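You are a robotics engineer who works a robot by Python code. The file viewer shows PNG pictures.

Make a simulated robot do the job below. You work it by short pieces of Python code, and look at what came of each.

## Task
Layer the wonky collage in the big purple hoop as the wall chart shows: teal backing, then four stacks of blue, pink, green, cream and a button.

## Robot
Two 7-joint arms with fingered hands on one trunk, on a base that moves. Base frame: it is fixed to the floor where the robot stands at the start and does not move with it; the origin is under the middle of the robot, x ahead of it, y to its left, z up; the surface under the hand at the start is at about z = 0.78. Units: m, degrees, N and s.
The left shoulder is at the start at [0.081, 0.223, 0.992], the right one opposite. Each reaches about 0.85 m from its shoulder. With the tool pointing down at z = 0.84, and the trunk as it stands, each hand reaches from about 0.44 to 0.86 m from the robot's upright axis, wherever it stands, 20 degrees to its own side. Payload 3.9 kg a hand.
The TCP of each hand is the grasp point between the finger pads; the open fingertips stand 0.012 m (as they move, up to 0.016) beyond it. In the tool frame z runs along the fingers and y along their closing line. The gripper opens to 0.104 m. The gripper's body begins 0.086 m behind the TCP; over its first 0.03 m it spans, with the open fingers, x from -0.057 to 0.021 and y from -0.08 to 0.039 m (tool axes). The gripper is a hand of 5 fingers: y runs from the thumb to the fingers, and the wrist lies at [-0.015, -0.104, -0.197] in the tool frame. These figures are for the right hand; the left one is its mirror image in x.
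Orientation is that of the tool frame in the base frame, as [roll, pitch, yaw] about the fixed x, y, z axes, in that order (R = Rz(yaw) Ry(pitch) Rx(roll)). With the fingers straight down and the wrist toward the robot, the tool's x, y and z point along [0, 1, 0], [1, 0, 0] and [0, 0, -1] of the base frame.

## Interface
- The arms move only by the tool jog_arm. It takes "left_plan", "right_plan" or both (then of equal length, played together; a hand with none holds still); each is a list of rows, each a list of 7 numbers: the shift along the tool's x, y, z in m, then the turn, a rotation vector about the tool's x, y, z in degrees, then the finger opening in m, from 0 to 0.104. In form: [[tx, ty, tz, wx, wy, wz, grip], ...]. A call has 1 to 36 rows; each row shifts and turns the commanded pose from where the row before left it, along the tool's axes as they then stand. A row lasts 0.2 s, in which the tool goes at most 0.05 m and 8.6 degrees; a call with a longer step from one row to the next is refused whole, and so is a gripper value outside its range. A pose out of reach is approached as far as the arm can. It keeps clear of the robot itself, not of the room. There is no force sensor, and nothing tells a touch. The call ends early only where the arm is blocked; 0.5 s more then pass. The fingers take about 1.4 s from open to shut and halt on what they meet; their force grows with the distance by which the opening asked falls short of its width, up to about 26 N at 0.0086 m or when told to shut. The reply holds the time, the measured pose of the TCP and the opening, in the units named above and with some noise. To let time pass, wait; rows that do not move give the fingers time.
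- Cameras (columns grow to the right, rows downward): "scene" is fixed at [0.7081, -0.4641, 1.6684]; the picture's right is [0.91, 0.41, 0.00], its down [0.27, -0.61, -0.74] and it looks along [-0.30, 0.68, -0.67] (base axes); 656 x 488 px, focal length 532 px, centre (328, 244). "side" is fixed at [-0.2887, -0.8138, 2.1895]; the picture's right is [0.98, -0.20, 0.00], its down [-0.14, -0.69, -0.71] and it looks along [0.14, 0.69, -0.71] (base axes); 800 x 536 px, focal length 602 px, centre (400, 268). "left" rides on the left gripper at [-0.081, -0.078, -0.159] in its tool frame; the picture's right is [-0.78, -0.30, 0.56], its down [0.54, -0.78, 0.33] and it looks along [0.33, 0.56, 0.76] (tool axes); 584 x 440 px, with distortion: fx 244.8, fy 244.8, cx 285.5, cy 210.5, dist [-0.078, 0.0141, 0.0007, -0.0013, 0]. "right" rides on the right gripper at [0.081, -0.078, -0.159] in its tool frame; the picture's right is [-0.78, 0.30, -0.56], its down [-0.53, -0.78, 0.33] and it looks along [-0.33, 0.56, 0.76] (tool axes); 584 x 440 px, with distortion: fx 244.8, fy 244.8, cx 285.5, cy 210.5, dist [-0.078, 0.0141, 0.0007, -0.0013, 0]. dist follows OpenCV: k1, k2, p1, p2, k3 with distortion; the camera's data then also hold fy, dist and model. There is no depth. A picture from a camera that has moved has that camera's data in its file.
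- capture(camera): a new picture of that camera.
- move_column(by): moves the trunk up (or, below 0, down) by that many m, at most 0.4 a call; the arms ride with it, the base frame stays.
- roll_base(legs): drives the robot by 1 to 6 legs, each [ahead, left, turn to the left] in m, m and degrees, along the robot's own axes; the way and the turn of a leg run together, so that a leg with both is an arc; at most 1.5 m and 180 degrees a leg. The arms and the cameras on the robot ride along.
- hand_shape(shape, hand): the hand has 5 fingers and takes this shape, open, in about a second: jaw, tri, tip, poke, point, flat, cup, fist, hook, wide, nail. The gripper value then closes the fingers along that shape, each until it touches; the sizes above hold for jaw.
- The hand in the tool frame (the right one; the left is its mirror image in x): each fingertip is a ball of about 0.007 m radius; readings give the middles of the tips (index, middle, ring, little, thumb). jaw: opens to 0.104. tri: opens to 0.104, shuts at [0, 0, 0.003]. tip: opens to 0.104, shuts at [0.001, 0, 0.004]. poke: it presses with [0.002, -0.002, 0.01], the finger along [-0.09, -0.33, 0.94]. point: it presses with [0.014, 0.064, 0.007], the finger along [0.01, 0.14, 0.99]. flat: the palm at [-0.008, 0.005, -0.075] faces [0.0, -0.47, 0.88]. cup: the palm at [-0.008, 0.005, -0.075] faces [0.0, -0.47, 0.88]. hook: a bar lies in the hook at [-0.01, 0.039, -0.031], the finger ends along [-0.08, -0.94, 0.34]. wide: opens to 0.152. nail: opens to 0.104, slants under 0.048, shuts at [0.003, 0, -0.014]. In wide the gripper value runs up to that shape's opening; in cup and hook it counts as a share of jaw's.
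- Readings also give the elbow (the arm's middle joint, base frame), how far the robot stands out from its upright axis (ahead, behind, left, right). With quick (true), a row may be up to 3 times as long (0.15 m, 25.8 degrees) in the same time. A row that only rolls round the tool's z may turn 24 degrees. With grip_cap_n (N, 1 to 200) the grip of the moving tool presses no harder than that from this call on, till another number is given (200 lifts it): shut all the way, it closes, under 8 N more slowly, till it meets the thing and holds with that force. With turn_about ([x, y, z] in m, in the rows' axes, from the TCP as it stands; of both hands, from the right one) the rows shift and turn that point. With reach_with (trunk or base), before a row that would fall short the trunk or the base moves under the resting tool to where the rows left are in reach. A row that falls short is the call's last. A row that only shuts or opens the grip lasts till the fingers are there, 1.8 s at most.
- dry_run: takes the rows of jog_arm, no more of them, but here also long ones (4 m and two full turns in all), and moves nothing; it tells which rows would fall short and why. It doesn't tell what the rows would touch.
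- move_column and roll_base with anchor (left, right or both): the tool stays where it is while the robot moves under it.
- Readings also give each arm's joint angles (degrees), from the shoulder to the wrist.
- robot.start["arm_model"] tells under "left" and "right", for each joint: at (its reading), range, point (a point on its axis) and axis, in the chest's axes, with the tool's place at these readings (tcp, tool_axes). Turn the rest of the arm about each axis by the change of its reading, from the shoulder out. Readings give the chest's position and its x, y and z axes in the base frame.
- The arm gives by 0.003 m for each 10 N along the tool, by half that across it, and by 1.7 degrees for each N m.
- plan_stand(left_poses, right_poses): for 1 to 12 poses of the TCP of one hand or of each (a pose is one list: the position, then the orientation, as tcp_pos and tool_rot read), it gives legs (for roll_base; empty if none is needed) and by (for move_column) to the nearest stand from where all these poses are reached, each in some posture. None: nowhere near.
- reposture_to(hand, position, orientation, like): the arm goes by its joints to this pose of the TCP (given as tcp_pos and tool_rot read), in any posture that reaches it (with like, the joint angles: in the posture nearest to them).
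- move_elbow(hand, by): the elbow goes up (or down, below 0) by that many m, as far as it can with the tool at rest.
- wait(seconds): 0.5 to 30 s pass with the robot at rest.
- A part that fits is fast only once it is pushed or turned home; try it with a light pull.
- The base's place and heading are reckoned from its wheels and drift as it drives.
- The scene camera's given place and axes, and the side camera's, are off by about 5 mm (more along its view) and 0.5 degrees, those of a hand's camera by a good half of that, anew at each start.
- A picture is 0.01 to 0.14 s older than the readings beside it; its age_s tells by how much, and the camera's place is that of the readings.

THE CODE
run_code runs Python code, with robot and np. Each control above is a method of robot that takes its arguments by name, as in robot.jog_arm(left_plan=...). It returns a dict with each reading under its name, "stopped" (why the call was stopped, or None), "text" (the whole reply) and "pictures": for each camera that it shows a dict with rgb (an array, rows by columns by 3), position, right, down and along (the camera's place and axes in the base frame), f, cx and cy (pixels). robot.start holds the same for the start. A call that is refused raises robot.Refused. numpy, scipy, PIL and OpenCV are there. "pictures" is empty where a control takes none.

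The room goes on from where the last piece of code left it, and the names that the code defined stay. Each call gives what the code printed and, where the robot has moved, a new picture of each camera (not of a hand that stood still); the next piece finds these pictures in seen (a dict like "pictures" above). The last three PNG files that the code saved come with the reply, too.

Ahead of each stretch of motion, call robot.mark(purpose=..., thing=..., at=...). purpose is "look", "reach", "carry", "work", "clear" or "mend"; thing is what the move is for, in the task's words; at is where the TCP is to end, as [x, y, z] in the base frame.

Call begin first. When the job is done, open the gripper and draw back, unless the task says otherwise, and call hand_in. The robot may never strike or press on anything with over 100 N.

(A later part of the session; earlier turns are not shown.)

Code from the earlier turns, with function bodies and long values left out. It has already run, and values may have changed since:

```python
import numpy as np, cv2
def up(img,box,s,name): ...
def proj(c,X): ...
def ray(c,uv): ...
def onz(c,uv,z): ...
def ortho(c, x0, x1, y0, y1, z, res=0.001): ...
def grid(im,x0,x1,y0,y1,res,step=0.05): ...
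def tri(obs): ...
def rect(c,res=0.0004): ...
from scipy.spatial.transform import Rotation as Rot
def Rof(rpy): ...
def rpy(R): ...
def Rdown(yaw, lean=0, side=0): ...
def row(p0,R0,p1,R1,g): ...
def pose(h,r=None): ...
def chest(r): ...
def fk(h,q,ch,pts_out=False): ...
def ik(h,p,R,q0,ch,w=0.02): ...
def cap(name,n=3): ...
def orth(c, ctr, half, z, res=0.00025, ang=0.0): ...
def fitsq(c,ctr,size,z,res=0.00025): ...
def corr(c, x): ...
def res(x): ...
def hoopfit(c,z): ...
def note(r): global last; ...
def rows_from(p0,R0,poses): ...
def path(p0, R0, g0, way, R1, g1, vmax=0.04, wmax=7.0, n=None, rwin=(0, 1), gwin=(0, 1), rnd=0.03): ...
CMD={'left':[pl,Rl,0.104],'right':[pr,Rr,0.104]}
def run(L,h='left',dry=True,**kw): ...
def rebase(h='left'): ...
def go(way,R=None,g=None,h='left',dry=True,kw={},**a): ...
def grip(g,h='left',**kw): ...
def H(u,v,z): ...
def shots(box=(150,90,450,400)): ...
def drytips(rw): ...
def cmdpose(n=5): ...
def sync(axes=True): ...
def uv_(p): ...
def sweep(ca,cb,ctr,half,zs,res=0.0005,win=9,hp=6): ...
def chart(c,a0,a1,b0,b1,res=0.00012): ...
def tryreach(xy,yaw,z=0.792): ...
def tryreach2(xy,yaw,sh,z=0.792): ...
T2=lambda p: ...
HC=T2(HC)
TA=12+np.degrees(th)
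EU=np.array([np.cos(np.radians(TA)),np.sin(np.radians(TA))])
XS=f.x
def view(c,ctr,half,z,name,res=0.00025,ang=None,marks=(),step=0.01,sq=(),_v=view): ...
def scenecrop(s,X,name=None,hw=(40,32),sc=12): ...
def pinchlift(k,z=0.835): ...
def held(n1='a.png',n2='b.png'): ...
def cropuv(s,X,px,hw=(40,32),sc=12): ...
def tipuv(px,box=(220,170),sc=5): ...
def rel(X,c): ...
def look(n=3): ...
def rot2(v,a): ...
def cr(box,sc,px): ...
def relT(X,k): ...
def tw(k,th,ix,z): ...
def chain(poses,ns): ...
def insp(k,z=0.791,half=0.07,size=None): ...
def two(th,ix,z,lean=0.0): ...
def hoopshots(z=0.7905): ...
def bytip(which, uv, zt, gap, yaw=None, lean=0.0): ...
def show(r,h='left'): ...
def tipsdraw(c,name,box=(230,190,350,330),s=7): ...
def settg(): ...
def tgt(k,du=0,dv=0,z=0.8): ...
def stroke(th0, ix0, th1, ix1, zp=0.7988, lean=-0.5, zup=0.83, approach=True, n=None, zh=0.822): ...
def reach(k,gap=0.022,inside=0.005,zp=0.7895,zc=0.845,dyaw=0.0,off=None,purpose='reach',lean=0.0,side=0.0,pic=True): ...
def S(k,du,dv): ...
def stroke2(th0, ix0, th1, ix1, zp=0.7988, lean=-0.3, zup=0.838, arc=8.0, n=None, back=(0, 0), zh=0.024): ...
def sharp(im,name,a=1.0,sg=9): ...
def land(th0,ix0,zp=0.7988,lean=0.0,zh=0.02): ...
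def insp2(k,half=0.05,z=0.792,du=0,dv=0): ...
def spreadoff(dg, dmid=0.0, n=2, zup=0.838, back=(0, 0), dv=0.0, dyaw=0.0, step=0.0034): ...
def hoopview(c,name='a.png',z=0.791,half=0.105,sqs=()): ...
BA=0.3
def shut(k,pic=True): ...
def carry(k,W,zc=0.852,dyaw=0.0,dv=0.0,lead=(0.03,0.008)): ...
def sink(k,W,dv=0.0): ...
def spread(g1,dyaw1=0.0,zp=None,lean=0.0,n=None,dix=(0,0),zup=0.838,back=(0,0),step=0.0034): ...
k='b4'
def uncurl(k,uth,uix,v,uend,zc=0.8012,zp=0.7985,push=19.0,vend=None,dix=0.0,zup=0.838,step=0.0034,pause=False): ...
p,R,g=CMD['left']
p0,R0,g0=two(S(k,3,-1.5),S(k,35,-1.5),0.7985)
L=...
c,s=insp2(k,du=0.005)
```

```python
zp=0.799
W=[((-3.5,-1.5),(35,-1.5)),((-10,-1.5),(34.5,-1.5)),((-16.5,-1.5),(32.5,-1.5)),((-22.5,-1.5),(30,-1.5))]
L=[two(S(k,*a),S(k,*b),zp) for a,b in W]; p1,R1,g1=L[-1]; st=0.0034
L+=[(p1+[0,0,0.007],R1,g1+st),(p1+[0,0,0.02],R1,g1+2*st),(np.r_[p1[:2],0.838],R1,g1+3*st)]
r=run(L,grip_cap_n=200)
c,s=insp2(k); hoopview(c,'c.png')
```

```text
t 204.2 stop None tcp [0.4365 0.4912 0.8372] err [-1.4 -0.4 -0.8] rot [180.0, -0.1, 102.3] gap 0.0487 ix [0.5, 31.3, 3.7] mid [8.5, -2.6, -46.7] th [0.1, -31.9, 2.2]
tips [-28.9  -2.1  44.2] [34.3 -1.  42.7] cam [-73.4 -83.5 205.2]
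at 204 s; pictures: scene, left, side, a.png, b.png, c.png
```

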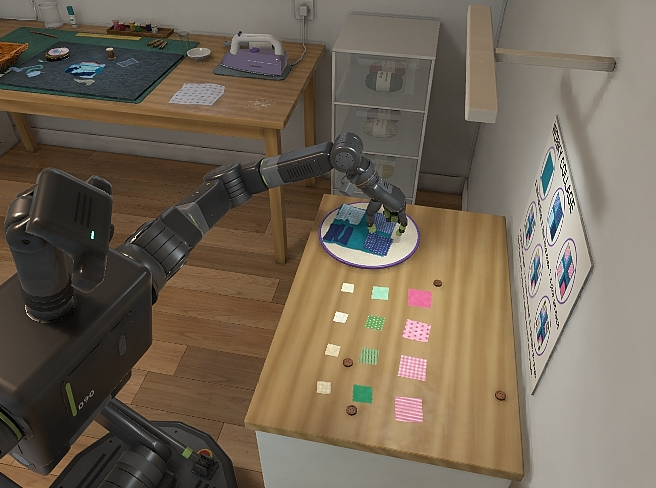

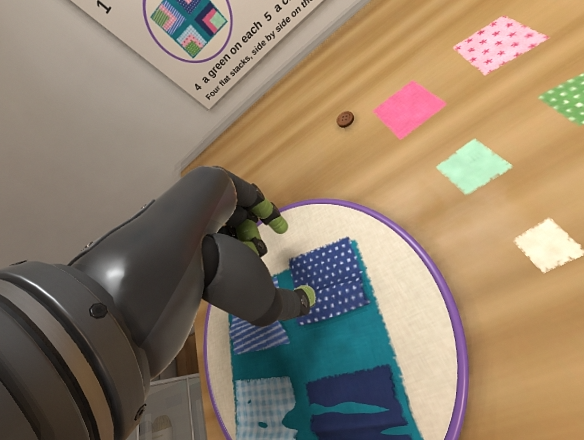

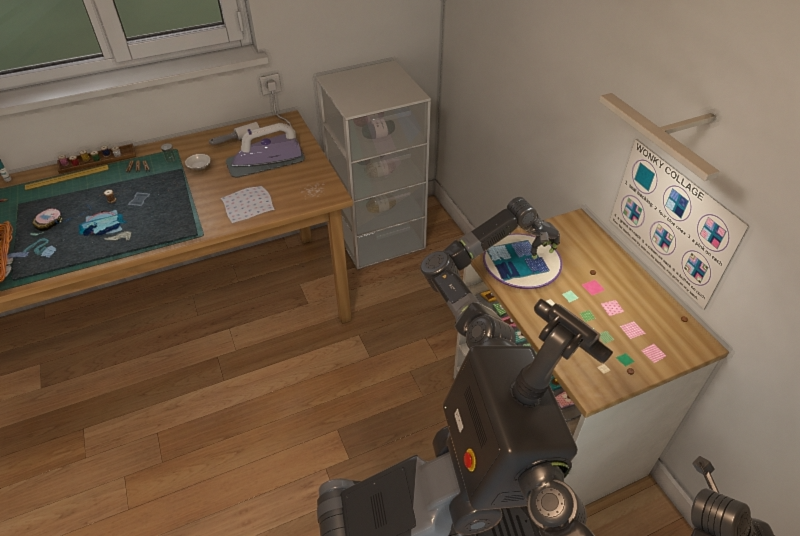

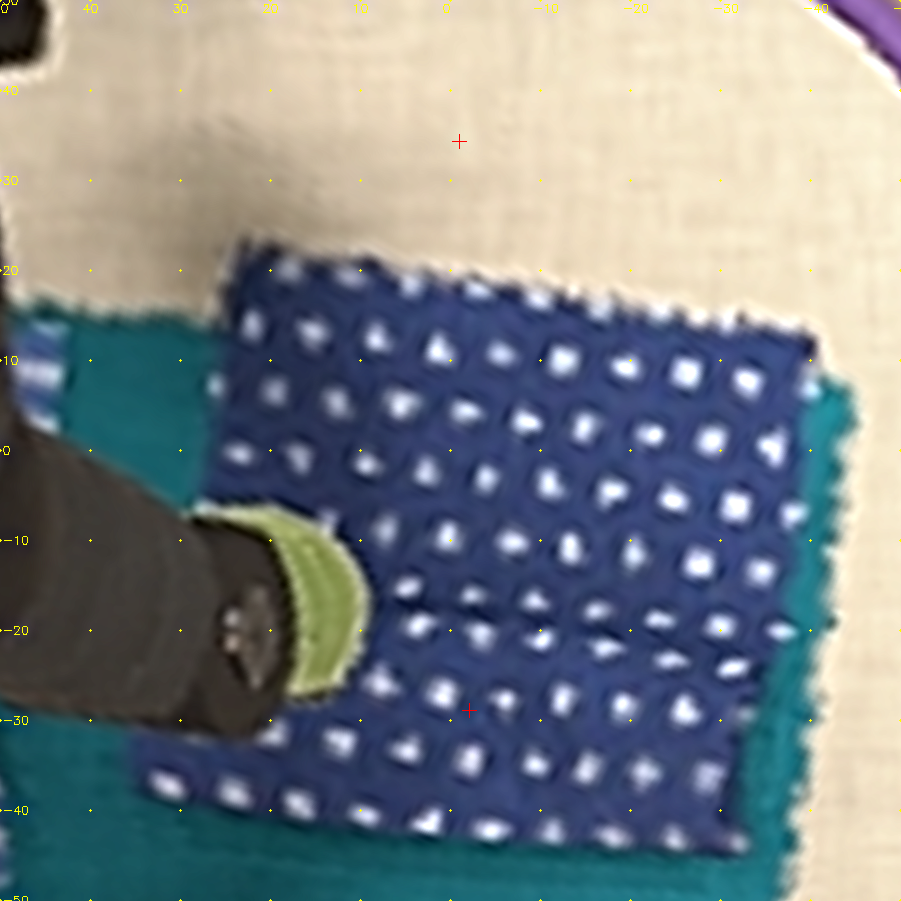

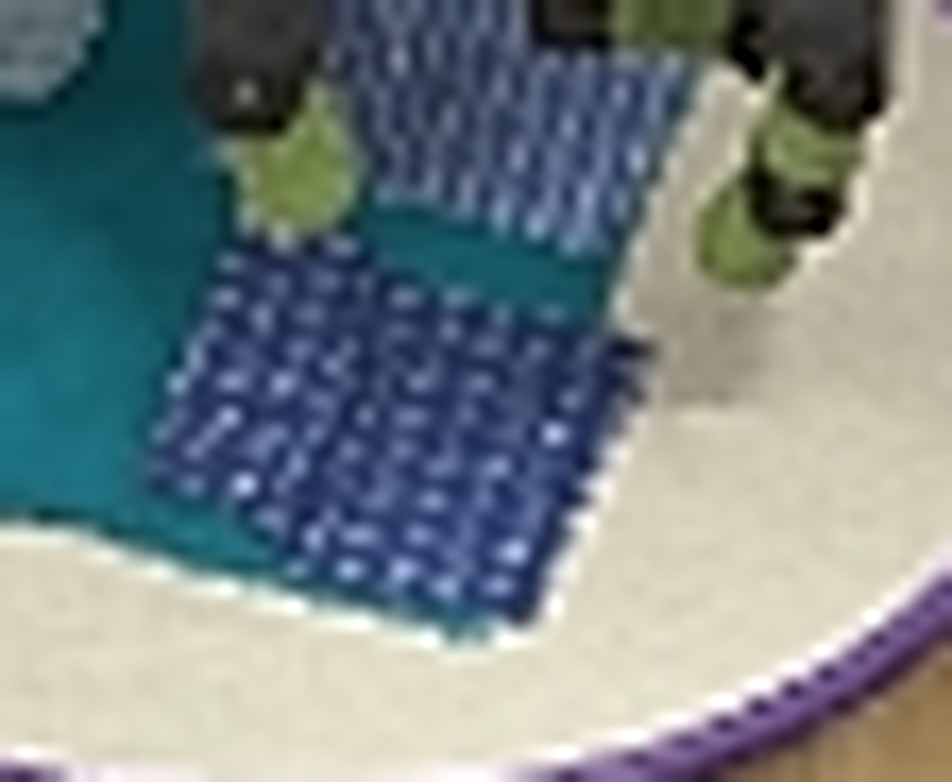

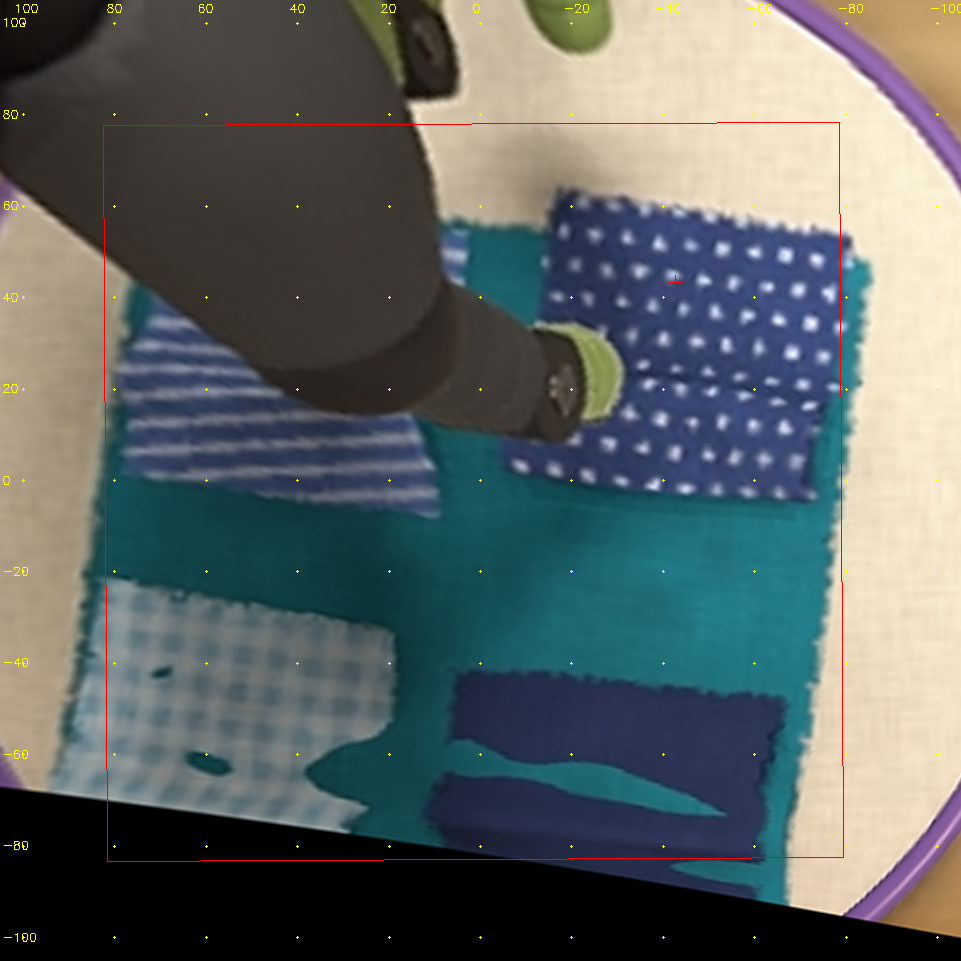

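```python
s=cap('scene',8); view(corr(s,XS),HC,(0.135,0.135),0.791,'b.png',res=0.00028,sq=[(*HC,TA,0.161)],step=0.02)
sharp(view(look(6),tgt(k,-0.012,0),0.05,0.792,None,res=0.00011,step=0.01),'a.png',0.6)
```

```text
at 204 s; pictures: b.png, a.png
```

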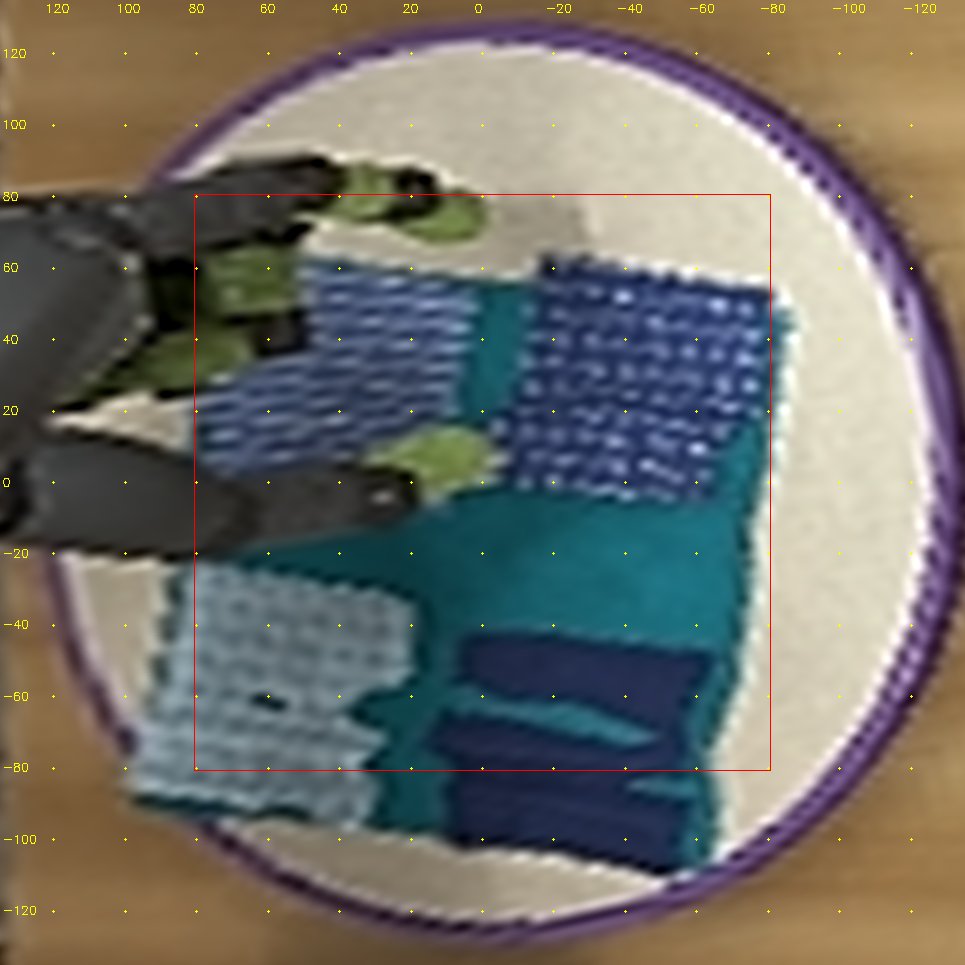

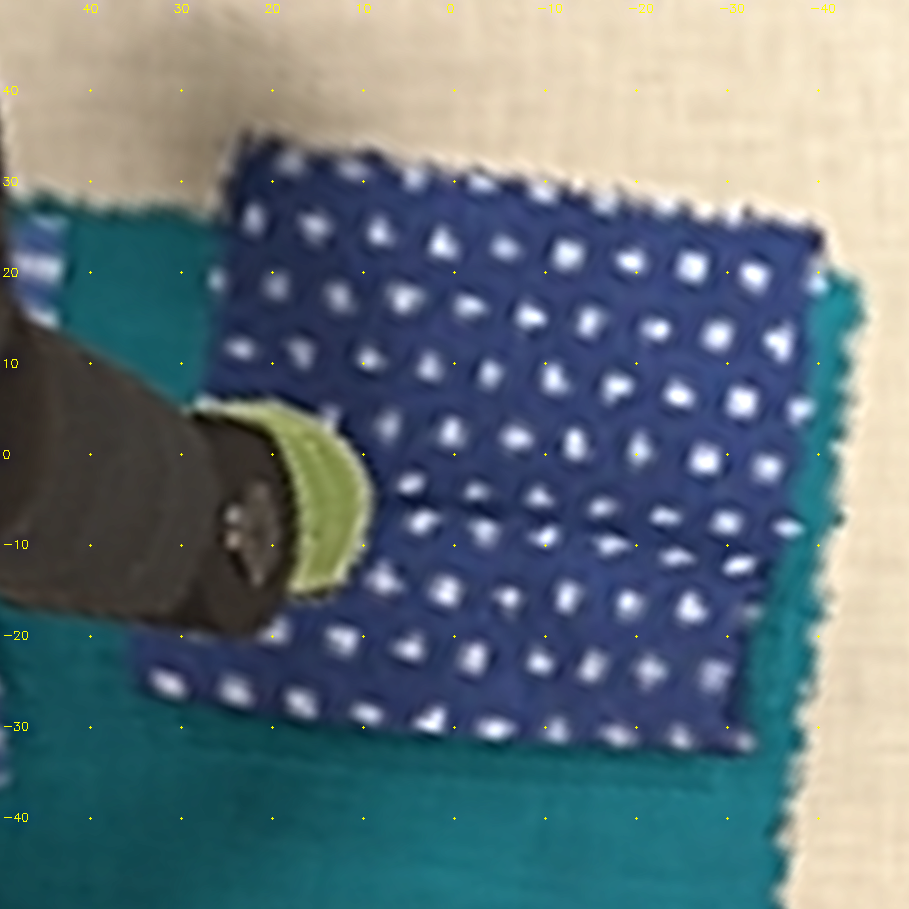

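```python
def TH(k,du,dv,zt,lean=10,dyaw=0): return bytip('th',S(k,du,dv),zt,CMD['left'][2],90+TA+BA+dyaw,lean)
robot.mark(purpose='mend',thing='blue patch, push it flush with the backing',at=[float(v) for v in TH(k,14.5,-8.2,0.80)[0]])
q,R1,g=TH(k,27,-10,0.813)
L=path(*CMD['left'],[q+[0,0,0.014]-0.012*np.r_[EU,0],q],R1,g,n=5)
L+=[TH(k,26.5,-10,0.804),TH(k,25.5,-10,0.7988),TH(k,20,-9,0.7985),TH(k,14.5,-8.2,0.7985),TH(k,14.5,-8.2,0.7985),TH(k,15,-8.2,0.806),TH(k,11,-8,0.813)]
r=run(L,grip_cap_n=200)
c,s=insp2(k,du=-0.005)
```

```text
t 207.1 stop None tcp [0.4749 0.4934 0.8183] err [-1.1  0.4 -0.1] rot [169.9, 0.2, 101.9] gap 0.0489 ix [0.5, 31.3, 3.7] mid [8.5, -2.6, -46.7] th [-0.5, -33.3, 2.8]
tips [ 7.8 -8.2 18.2] [71.5 -7.  28.7] cam [-63.5 -88.  170.1]
at 207 s; pictures: scene, left, side, a.png, b.png
```

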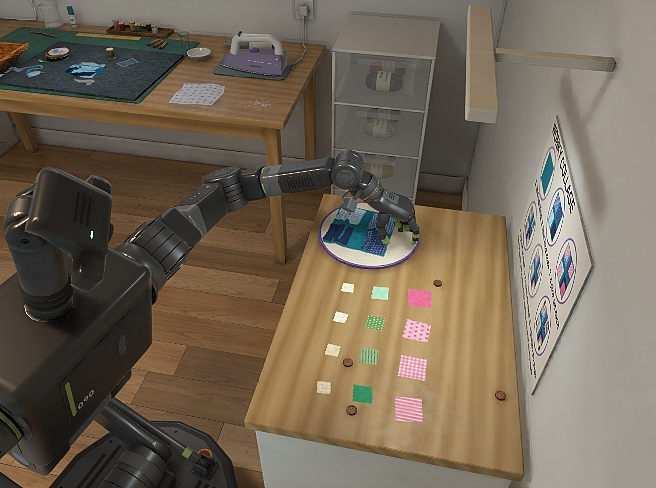

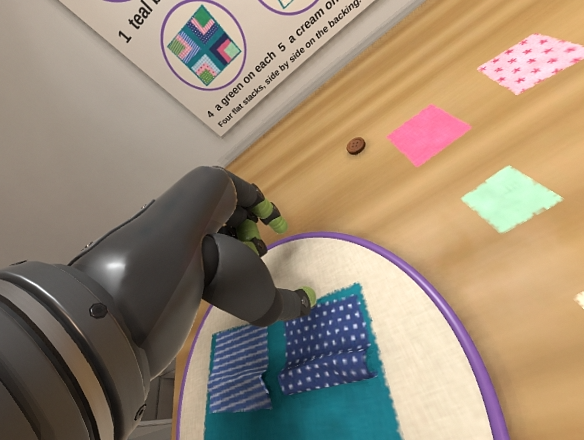

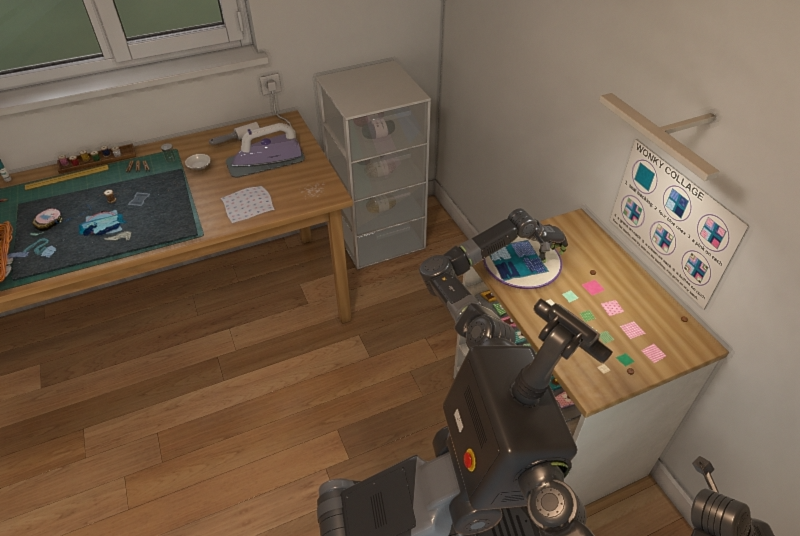

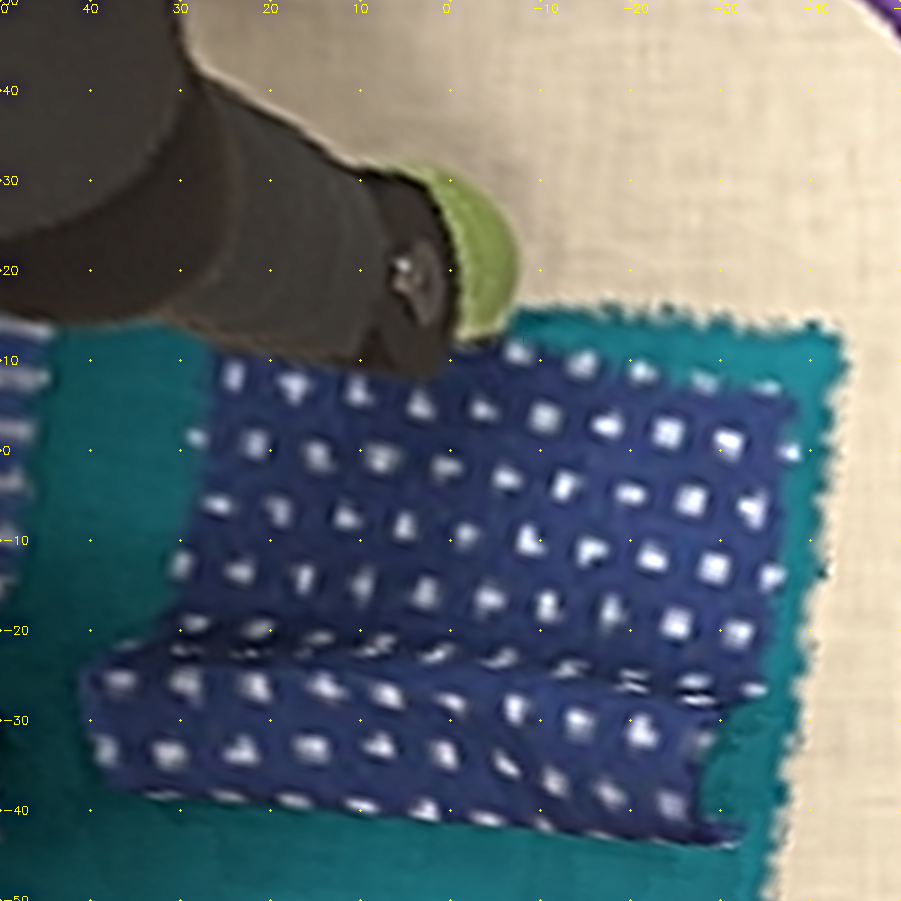

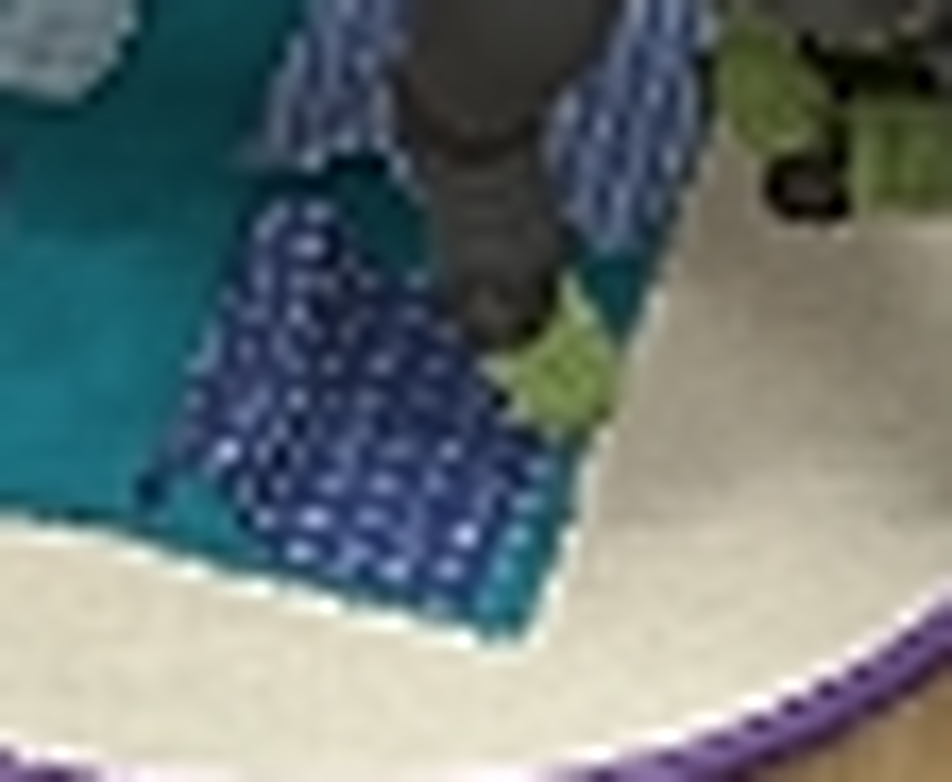

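```python
o=2.0
robot.mark(purpose='mend',thing='teal backing, draw it back to the middle of the hoop',at=[float(v) for v in TH(k,-13+o,-2.5,0.80)[0]])
q,R1,g=TH(k,-47.5+o,0,0.8195,dyaw=-3)
L=path(*CMD['left'],[TH(k,-12,-5,0.826)[0],TH(k,-44,0,0.826)[0],q],R1,g,n=5)
L+=[TH(k,-46.5+o,0,0.8135,dyaw=-3),TH(k,-42.5+o,0,0.8095,dyaw=-3),TH(k,-40+o,0,0.805,dyaw=-3),TH(k,-39.5+o,0,0.7995,dyaw=-3),TH(k,-39.5+o,0,0.7995,dyaw=-3)]
for t in (0.2,0.5,0.8,1.0,1.0): L.append(TH(k,-39.5+o+27*t,-2.5*t,0.7995,dyaw=-3+6*t))
r=run(L,grip_cap_n=200)
c,s=insp2(k); hoopview(dict(corr(s,XS),tcp=c['tcp']),'c.png')
```

```text
t 210.4 stop None tcp [0.4519 0.4951 0.8068] err [-1.5 -0.4  1.9] rot [169.8, -0.1, 104.7] gap 0.0487 ix [0.5, 31.3, 3.7] mid [8.5, -2.6, -46.7] th [0.5, -32.0, 2.2]
tips [-13.1  -2.3   8. ] [49.4  0.9 17.8] cam [-81.7 -87.5 158.5]
at 210 s; pictures: scene, left, side, a.png, b.png, c.png
```

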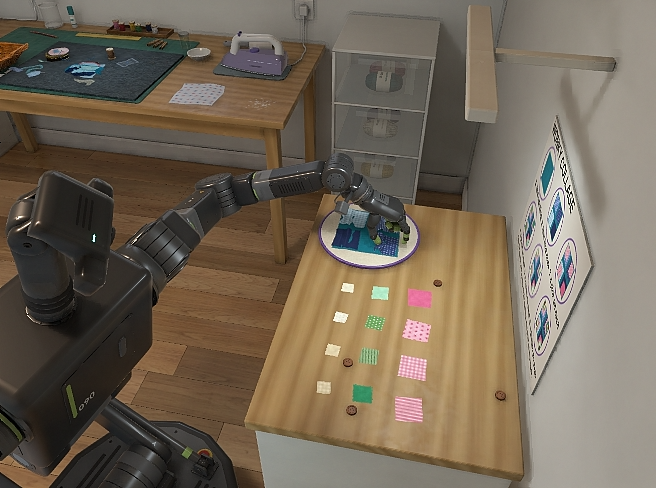

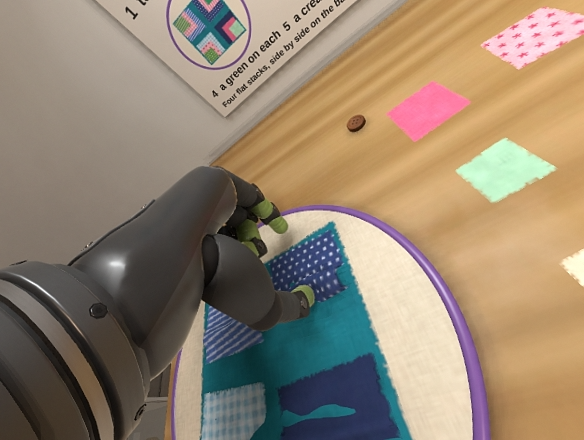

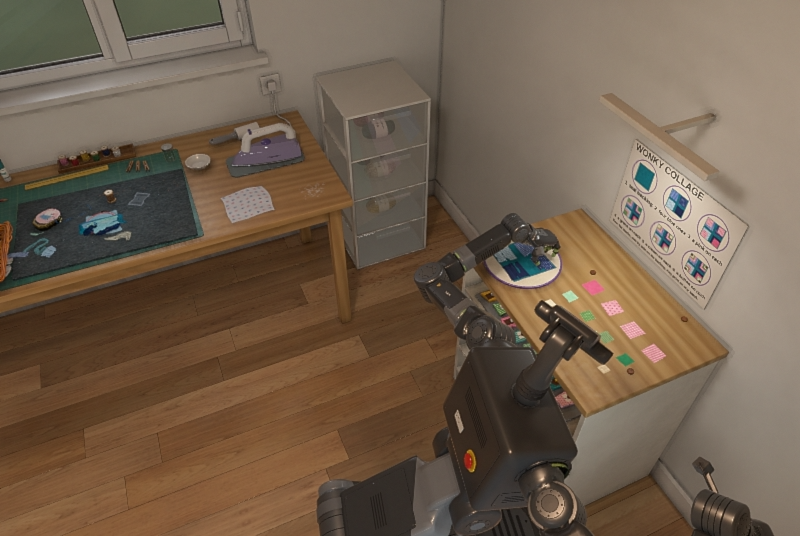

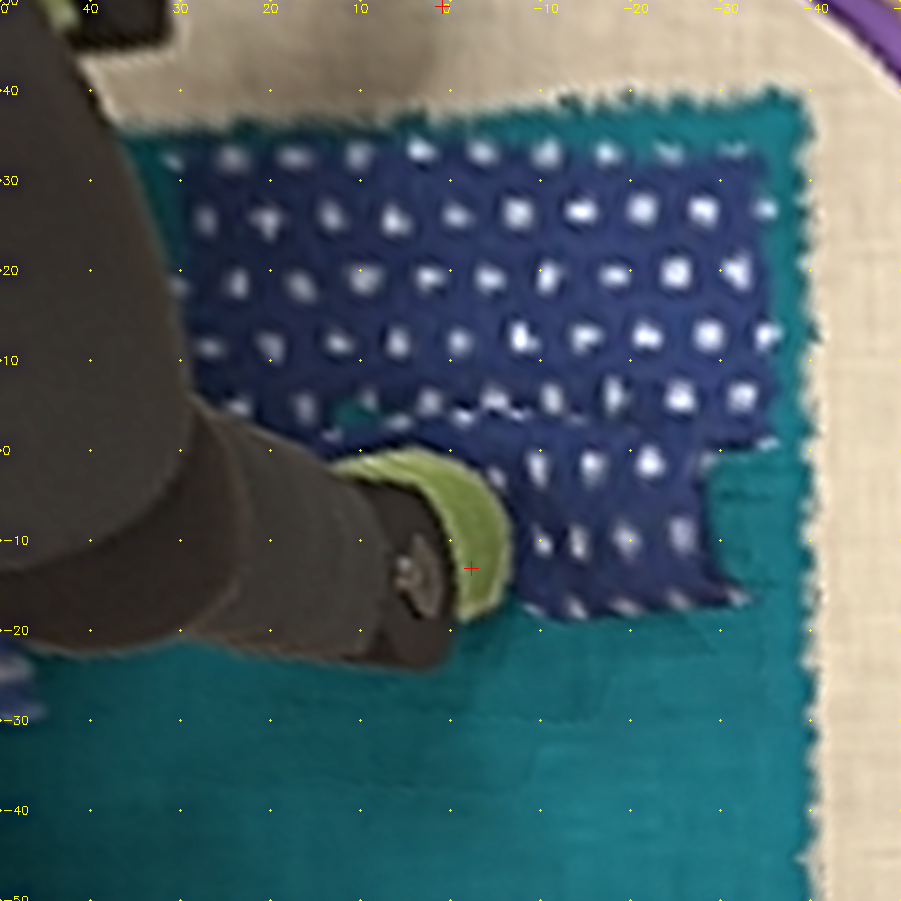

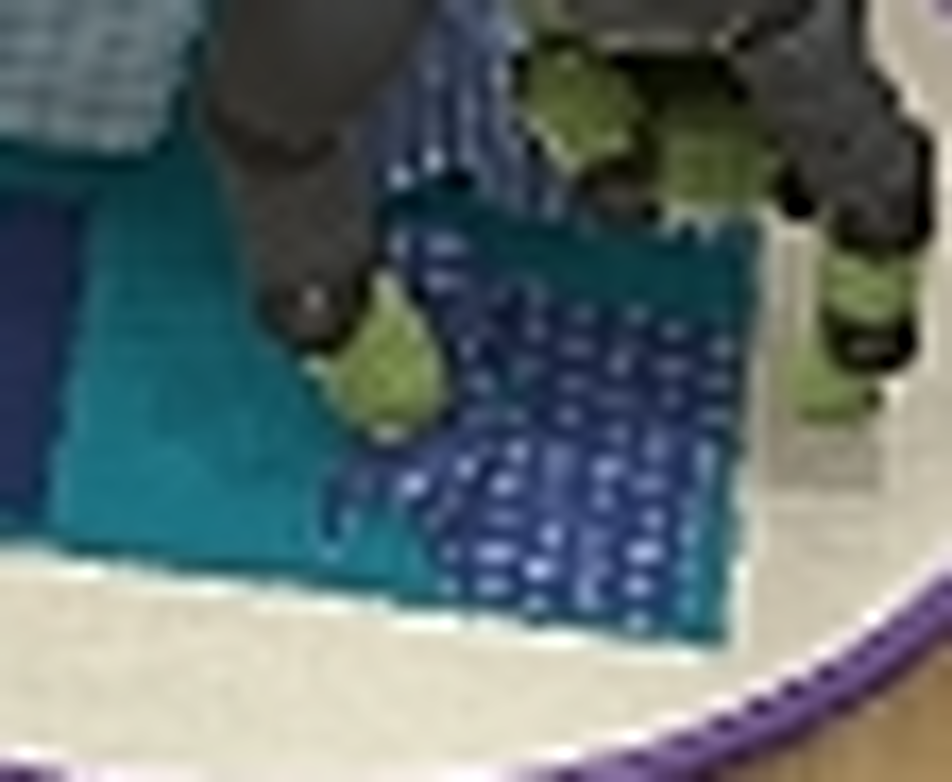

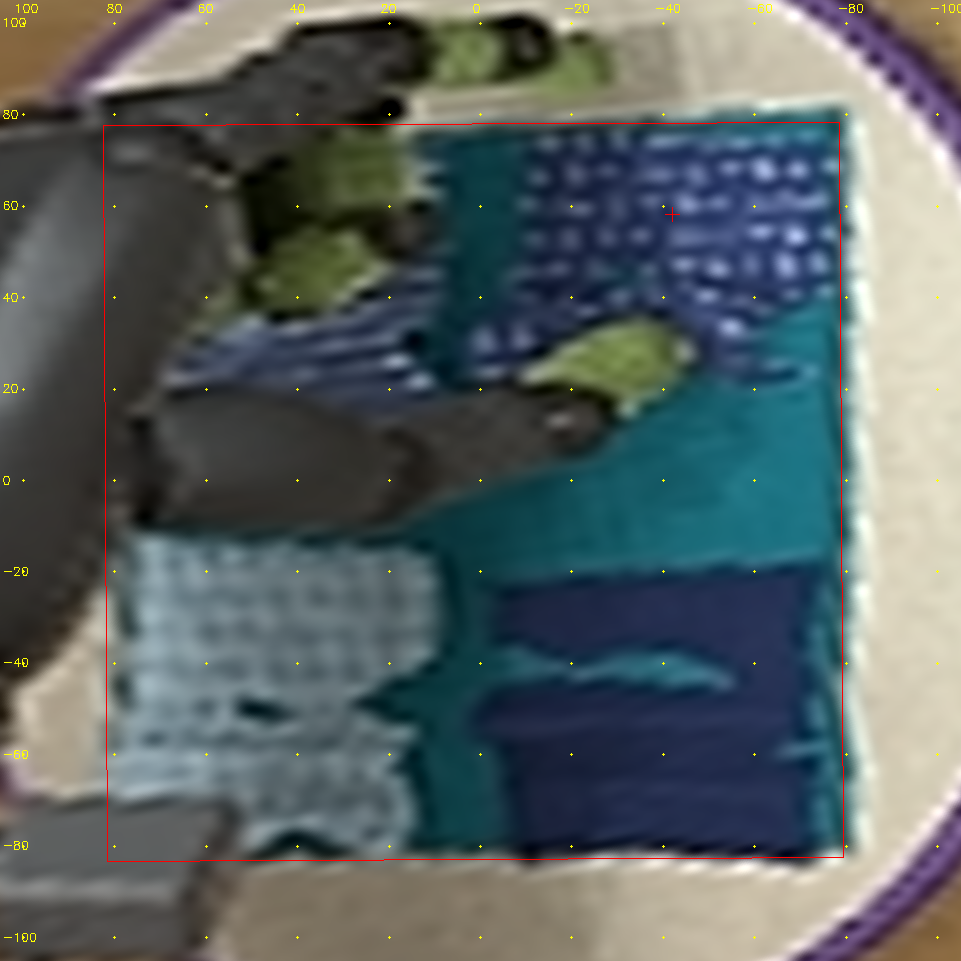

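```python
robot.mark(purpose='mend',thing='blue patch, smooth the fold out',at=[float(v) for v in tgt(k,0.0,-0.002,0.80)])
p,R,g=CMD['left']; ln=-1.5; zp=0.7978
p0,R0,g0=two(S(k,-8.5,-2.3),S(k,21.5,-2.3),zp,ln)
L=[(p+[0,0,0.012],R,g)]
rv=Rot.from_matrix(R.T@R0).as_rotvec()
for t,gg,dz in ((0.35,0.03,0.027),(0.7,0.012,0.027),(1,0.012,0.025)):
    L.append((np.r_[(p+(p0-p)*t)[:2],zp+dz],R@Rot.from_rotvec(rv*t).as_matrix(),gg))
L+=[(p0+[0,0,0.019],R0,g0),(p0+[0,0,0.012],R0,g0),(p0+[0,0,0.006],R0,g0),(p0,R0,g0),(p0,R0,g0)]
L+=[two(S(k,-15,-2.3),S(k,21.5,-2.3),zp,ln)]
r=run(L,grip_cap_n=200)
c,s=insp2(k)
```

```text
t 212.9 stop None tcp [0.4405 0.4907 0.8027] err [2.9 0.  4.9] rot [-179.3, -0.1, 102.0] gap 0.0242 ix [0.1, 18.1, 4.0] mid [9.4, -3.8, -46.7] th [-0.1, -20.4, 3.2]
tips [-14.9  -2.9   8.8] [23.6 -2.5  7.5] cam [-69.4 -83.8 171.6]
at 213 s; pictures: scene, left, side, a.png, b.png
```

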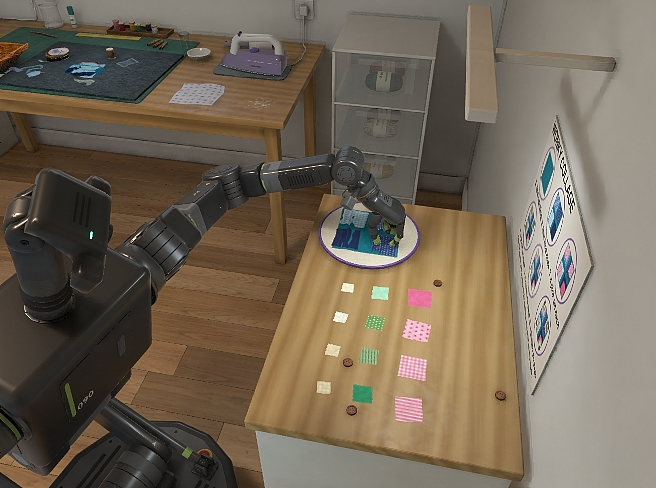

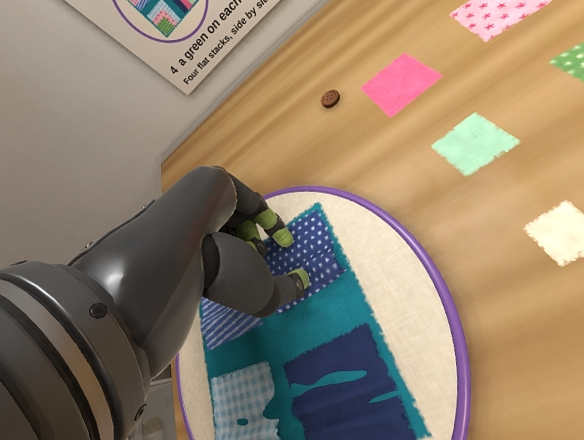

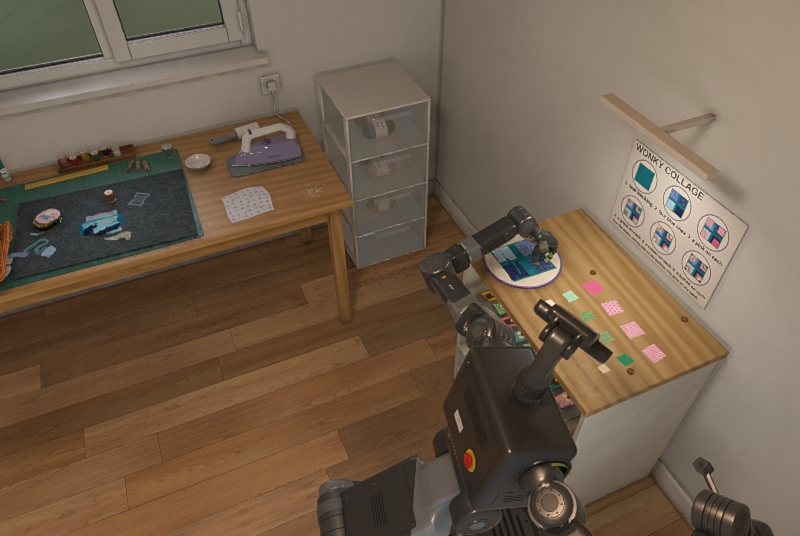

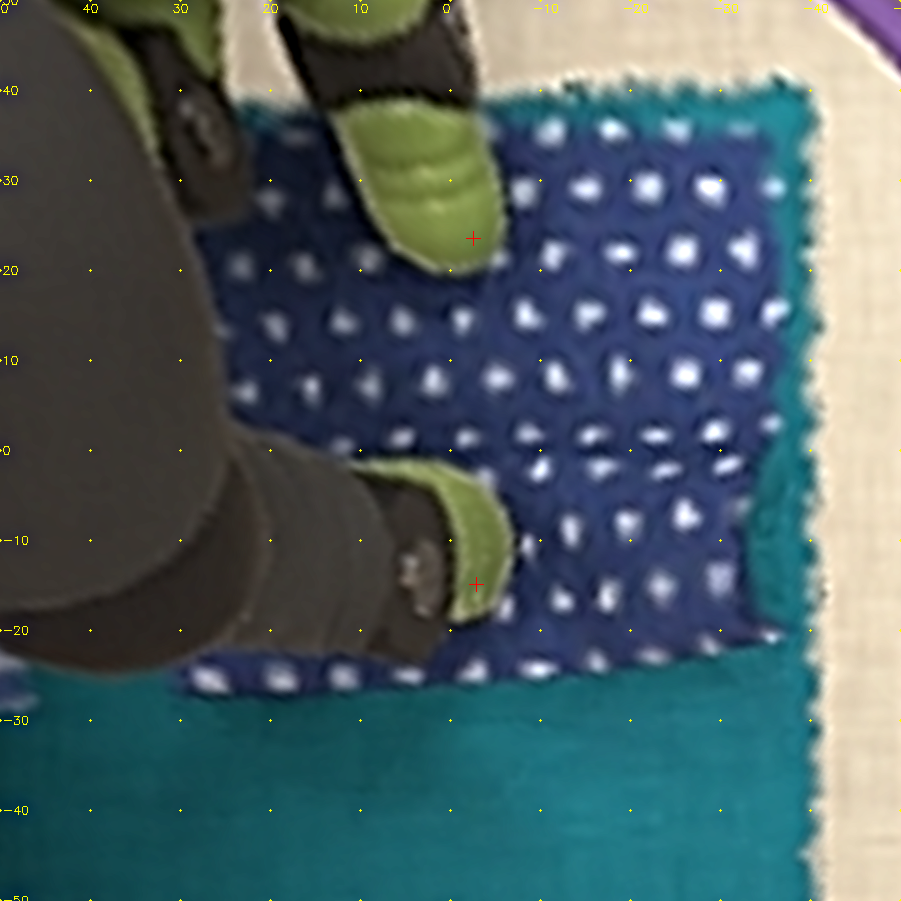

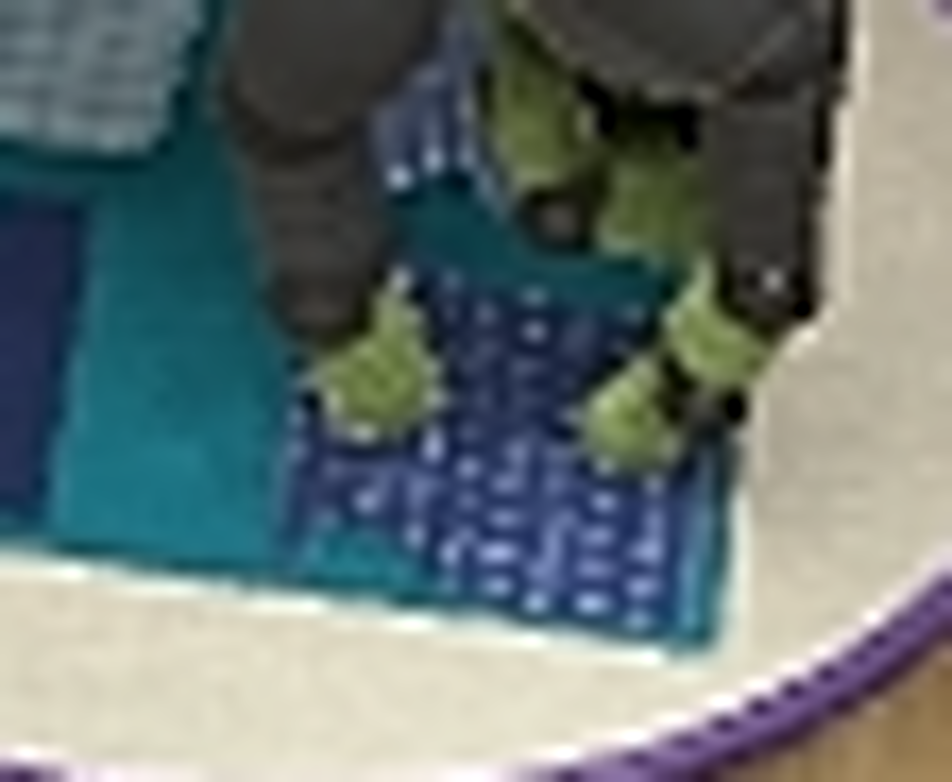

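```python
L=[two(S(k,-21,-2.3),S(k,21,-2.3),zp,ln)]
p1,R1,g1=L[-1]; st=0.0034; e=np.r_[EU,0]*st/2
L+=[(p1-e+[0,0,0.006],R1,g1+st),(p1-1.5*e+[0,0,0.02],R1,g1+2*st),(np.r_[(p1-2*e)[:2],0.838],R1,g1+3*st)]
r=run(L,grip_cap_n=200)
c,s=insp2(k); hoopview(c,'c.png')
```

```text
t 214.3 stop None tcp [0.4313 0.4907 0.8373] err [ 0.2  1.4 -0.7] rot [-178.7, 0.0, 102.1] gap 0.0388 ix [0.0, 27.3, 4.0] mid [9.4, -3.8, -46.7] th [0.2, -26.6, 2.3]
tips [-29.7  -1.3  44.7] [24.1 -1.1 41.8] cam [-76.1 -82.4 207.1]
at 214 s; pictures: scene, left, side, a.png, b.png, c.png
```

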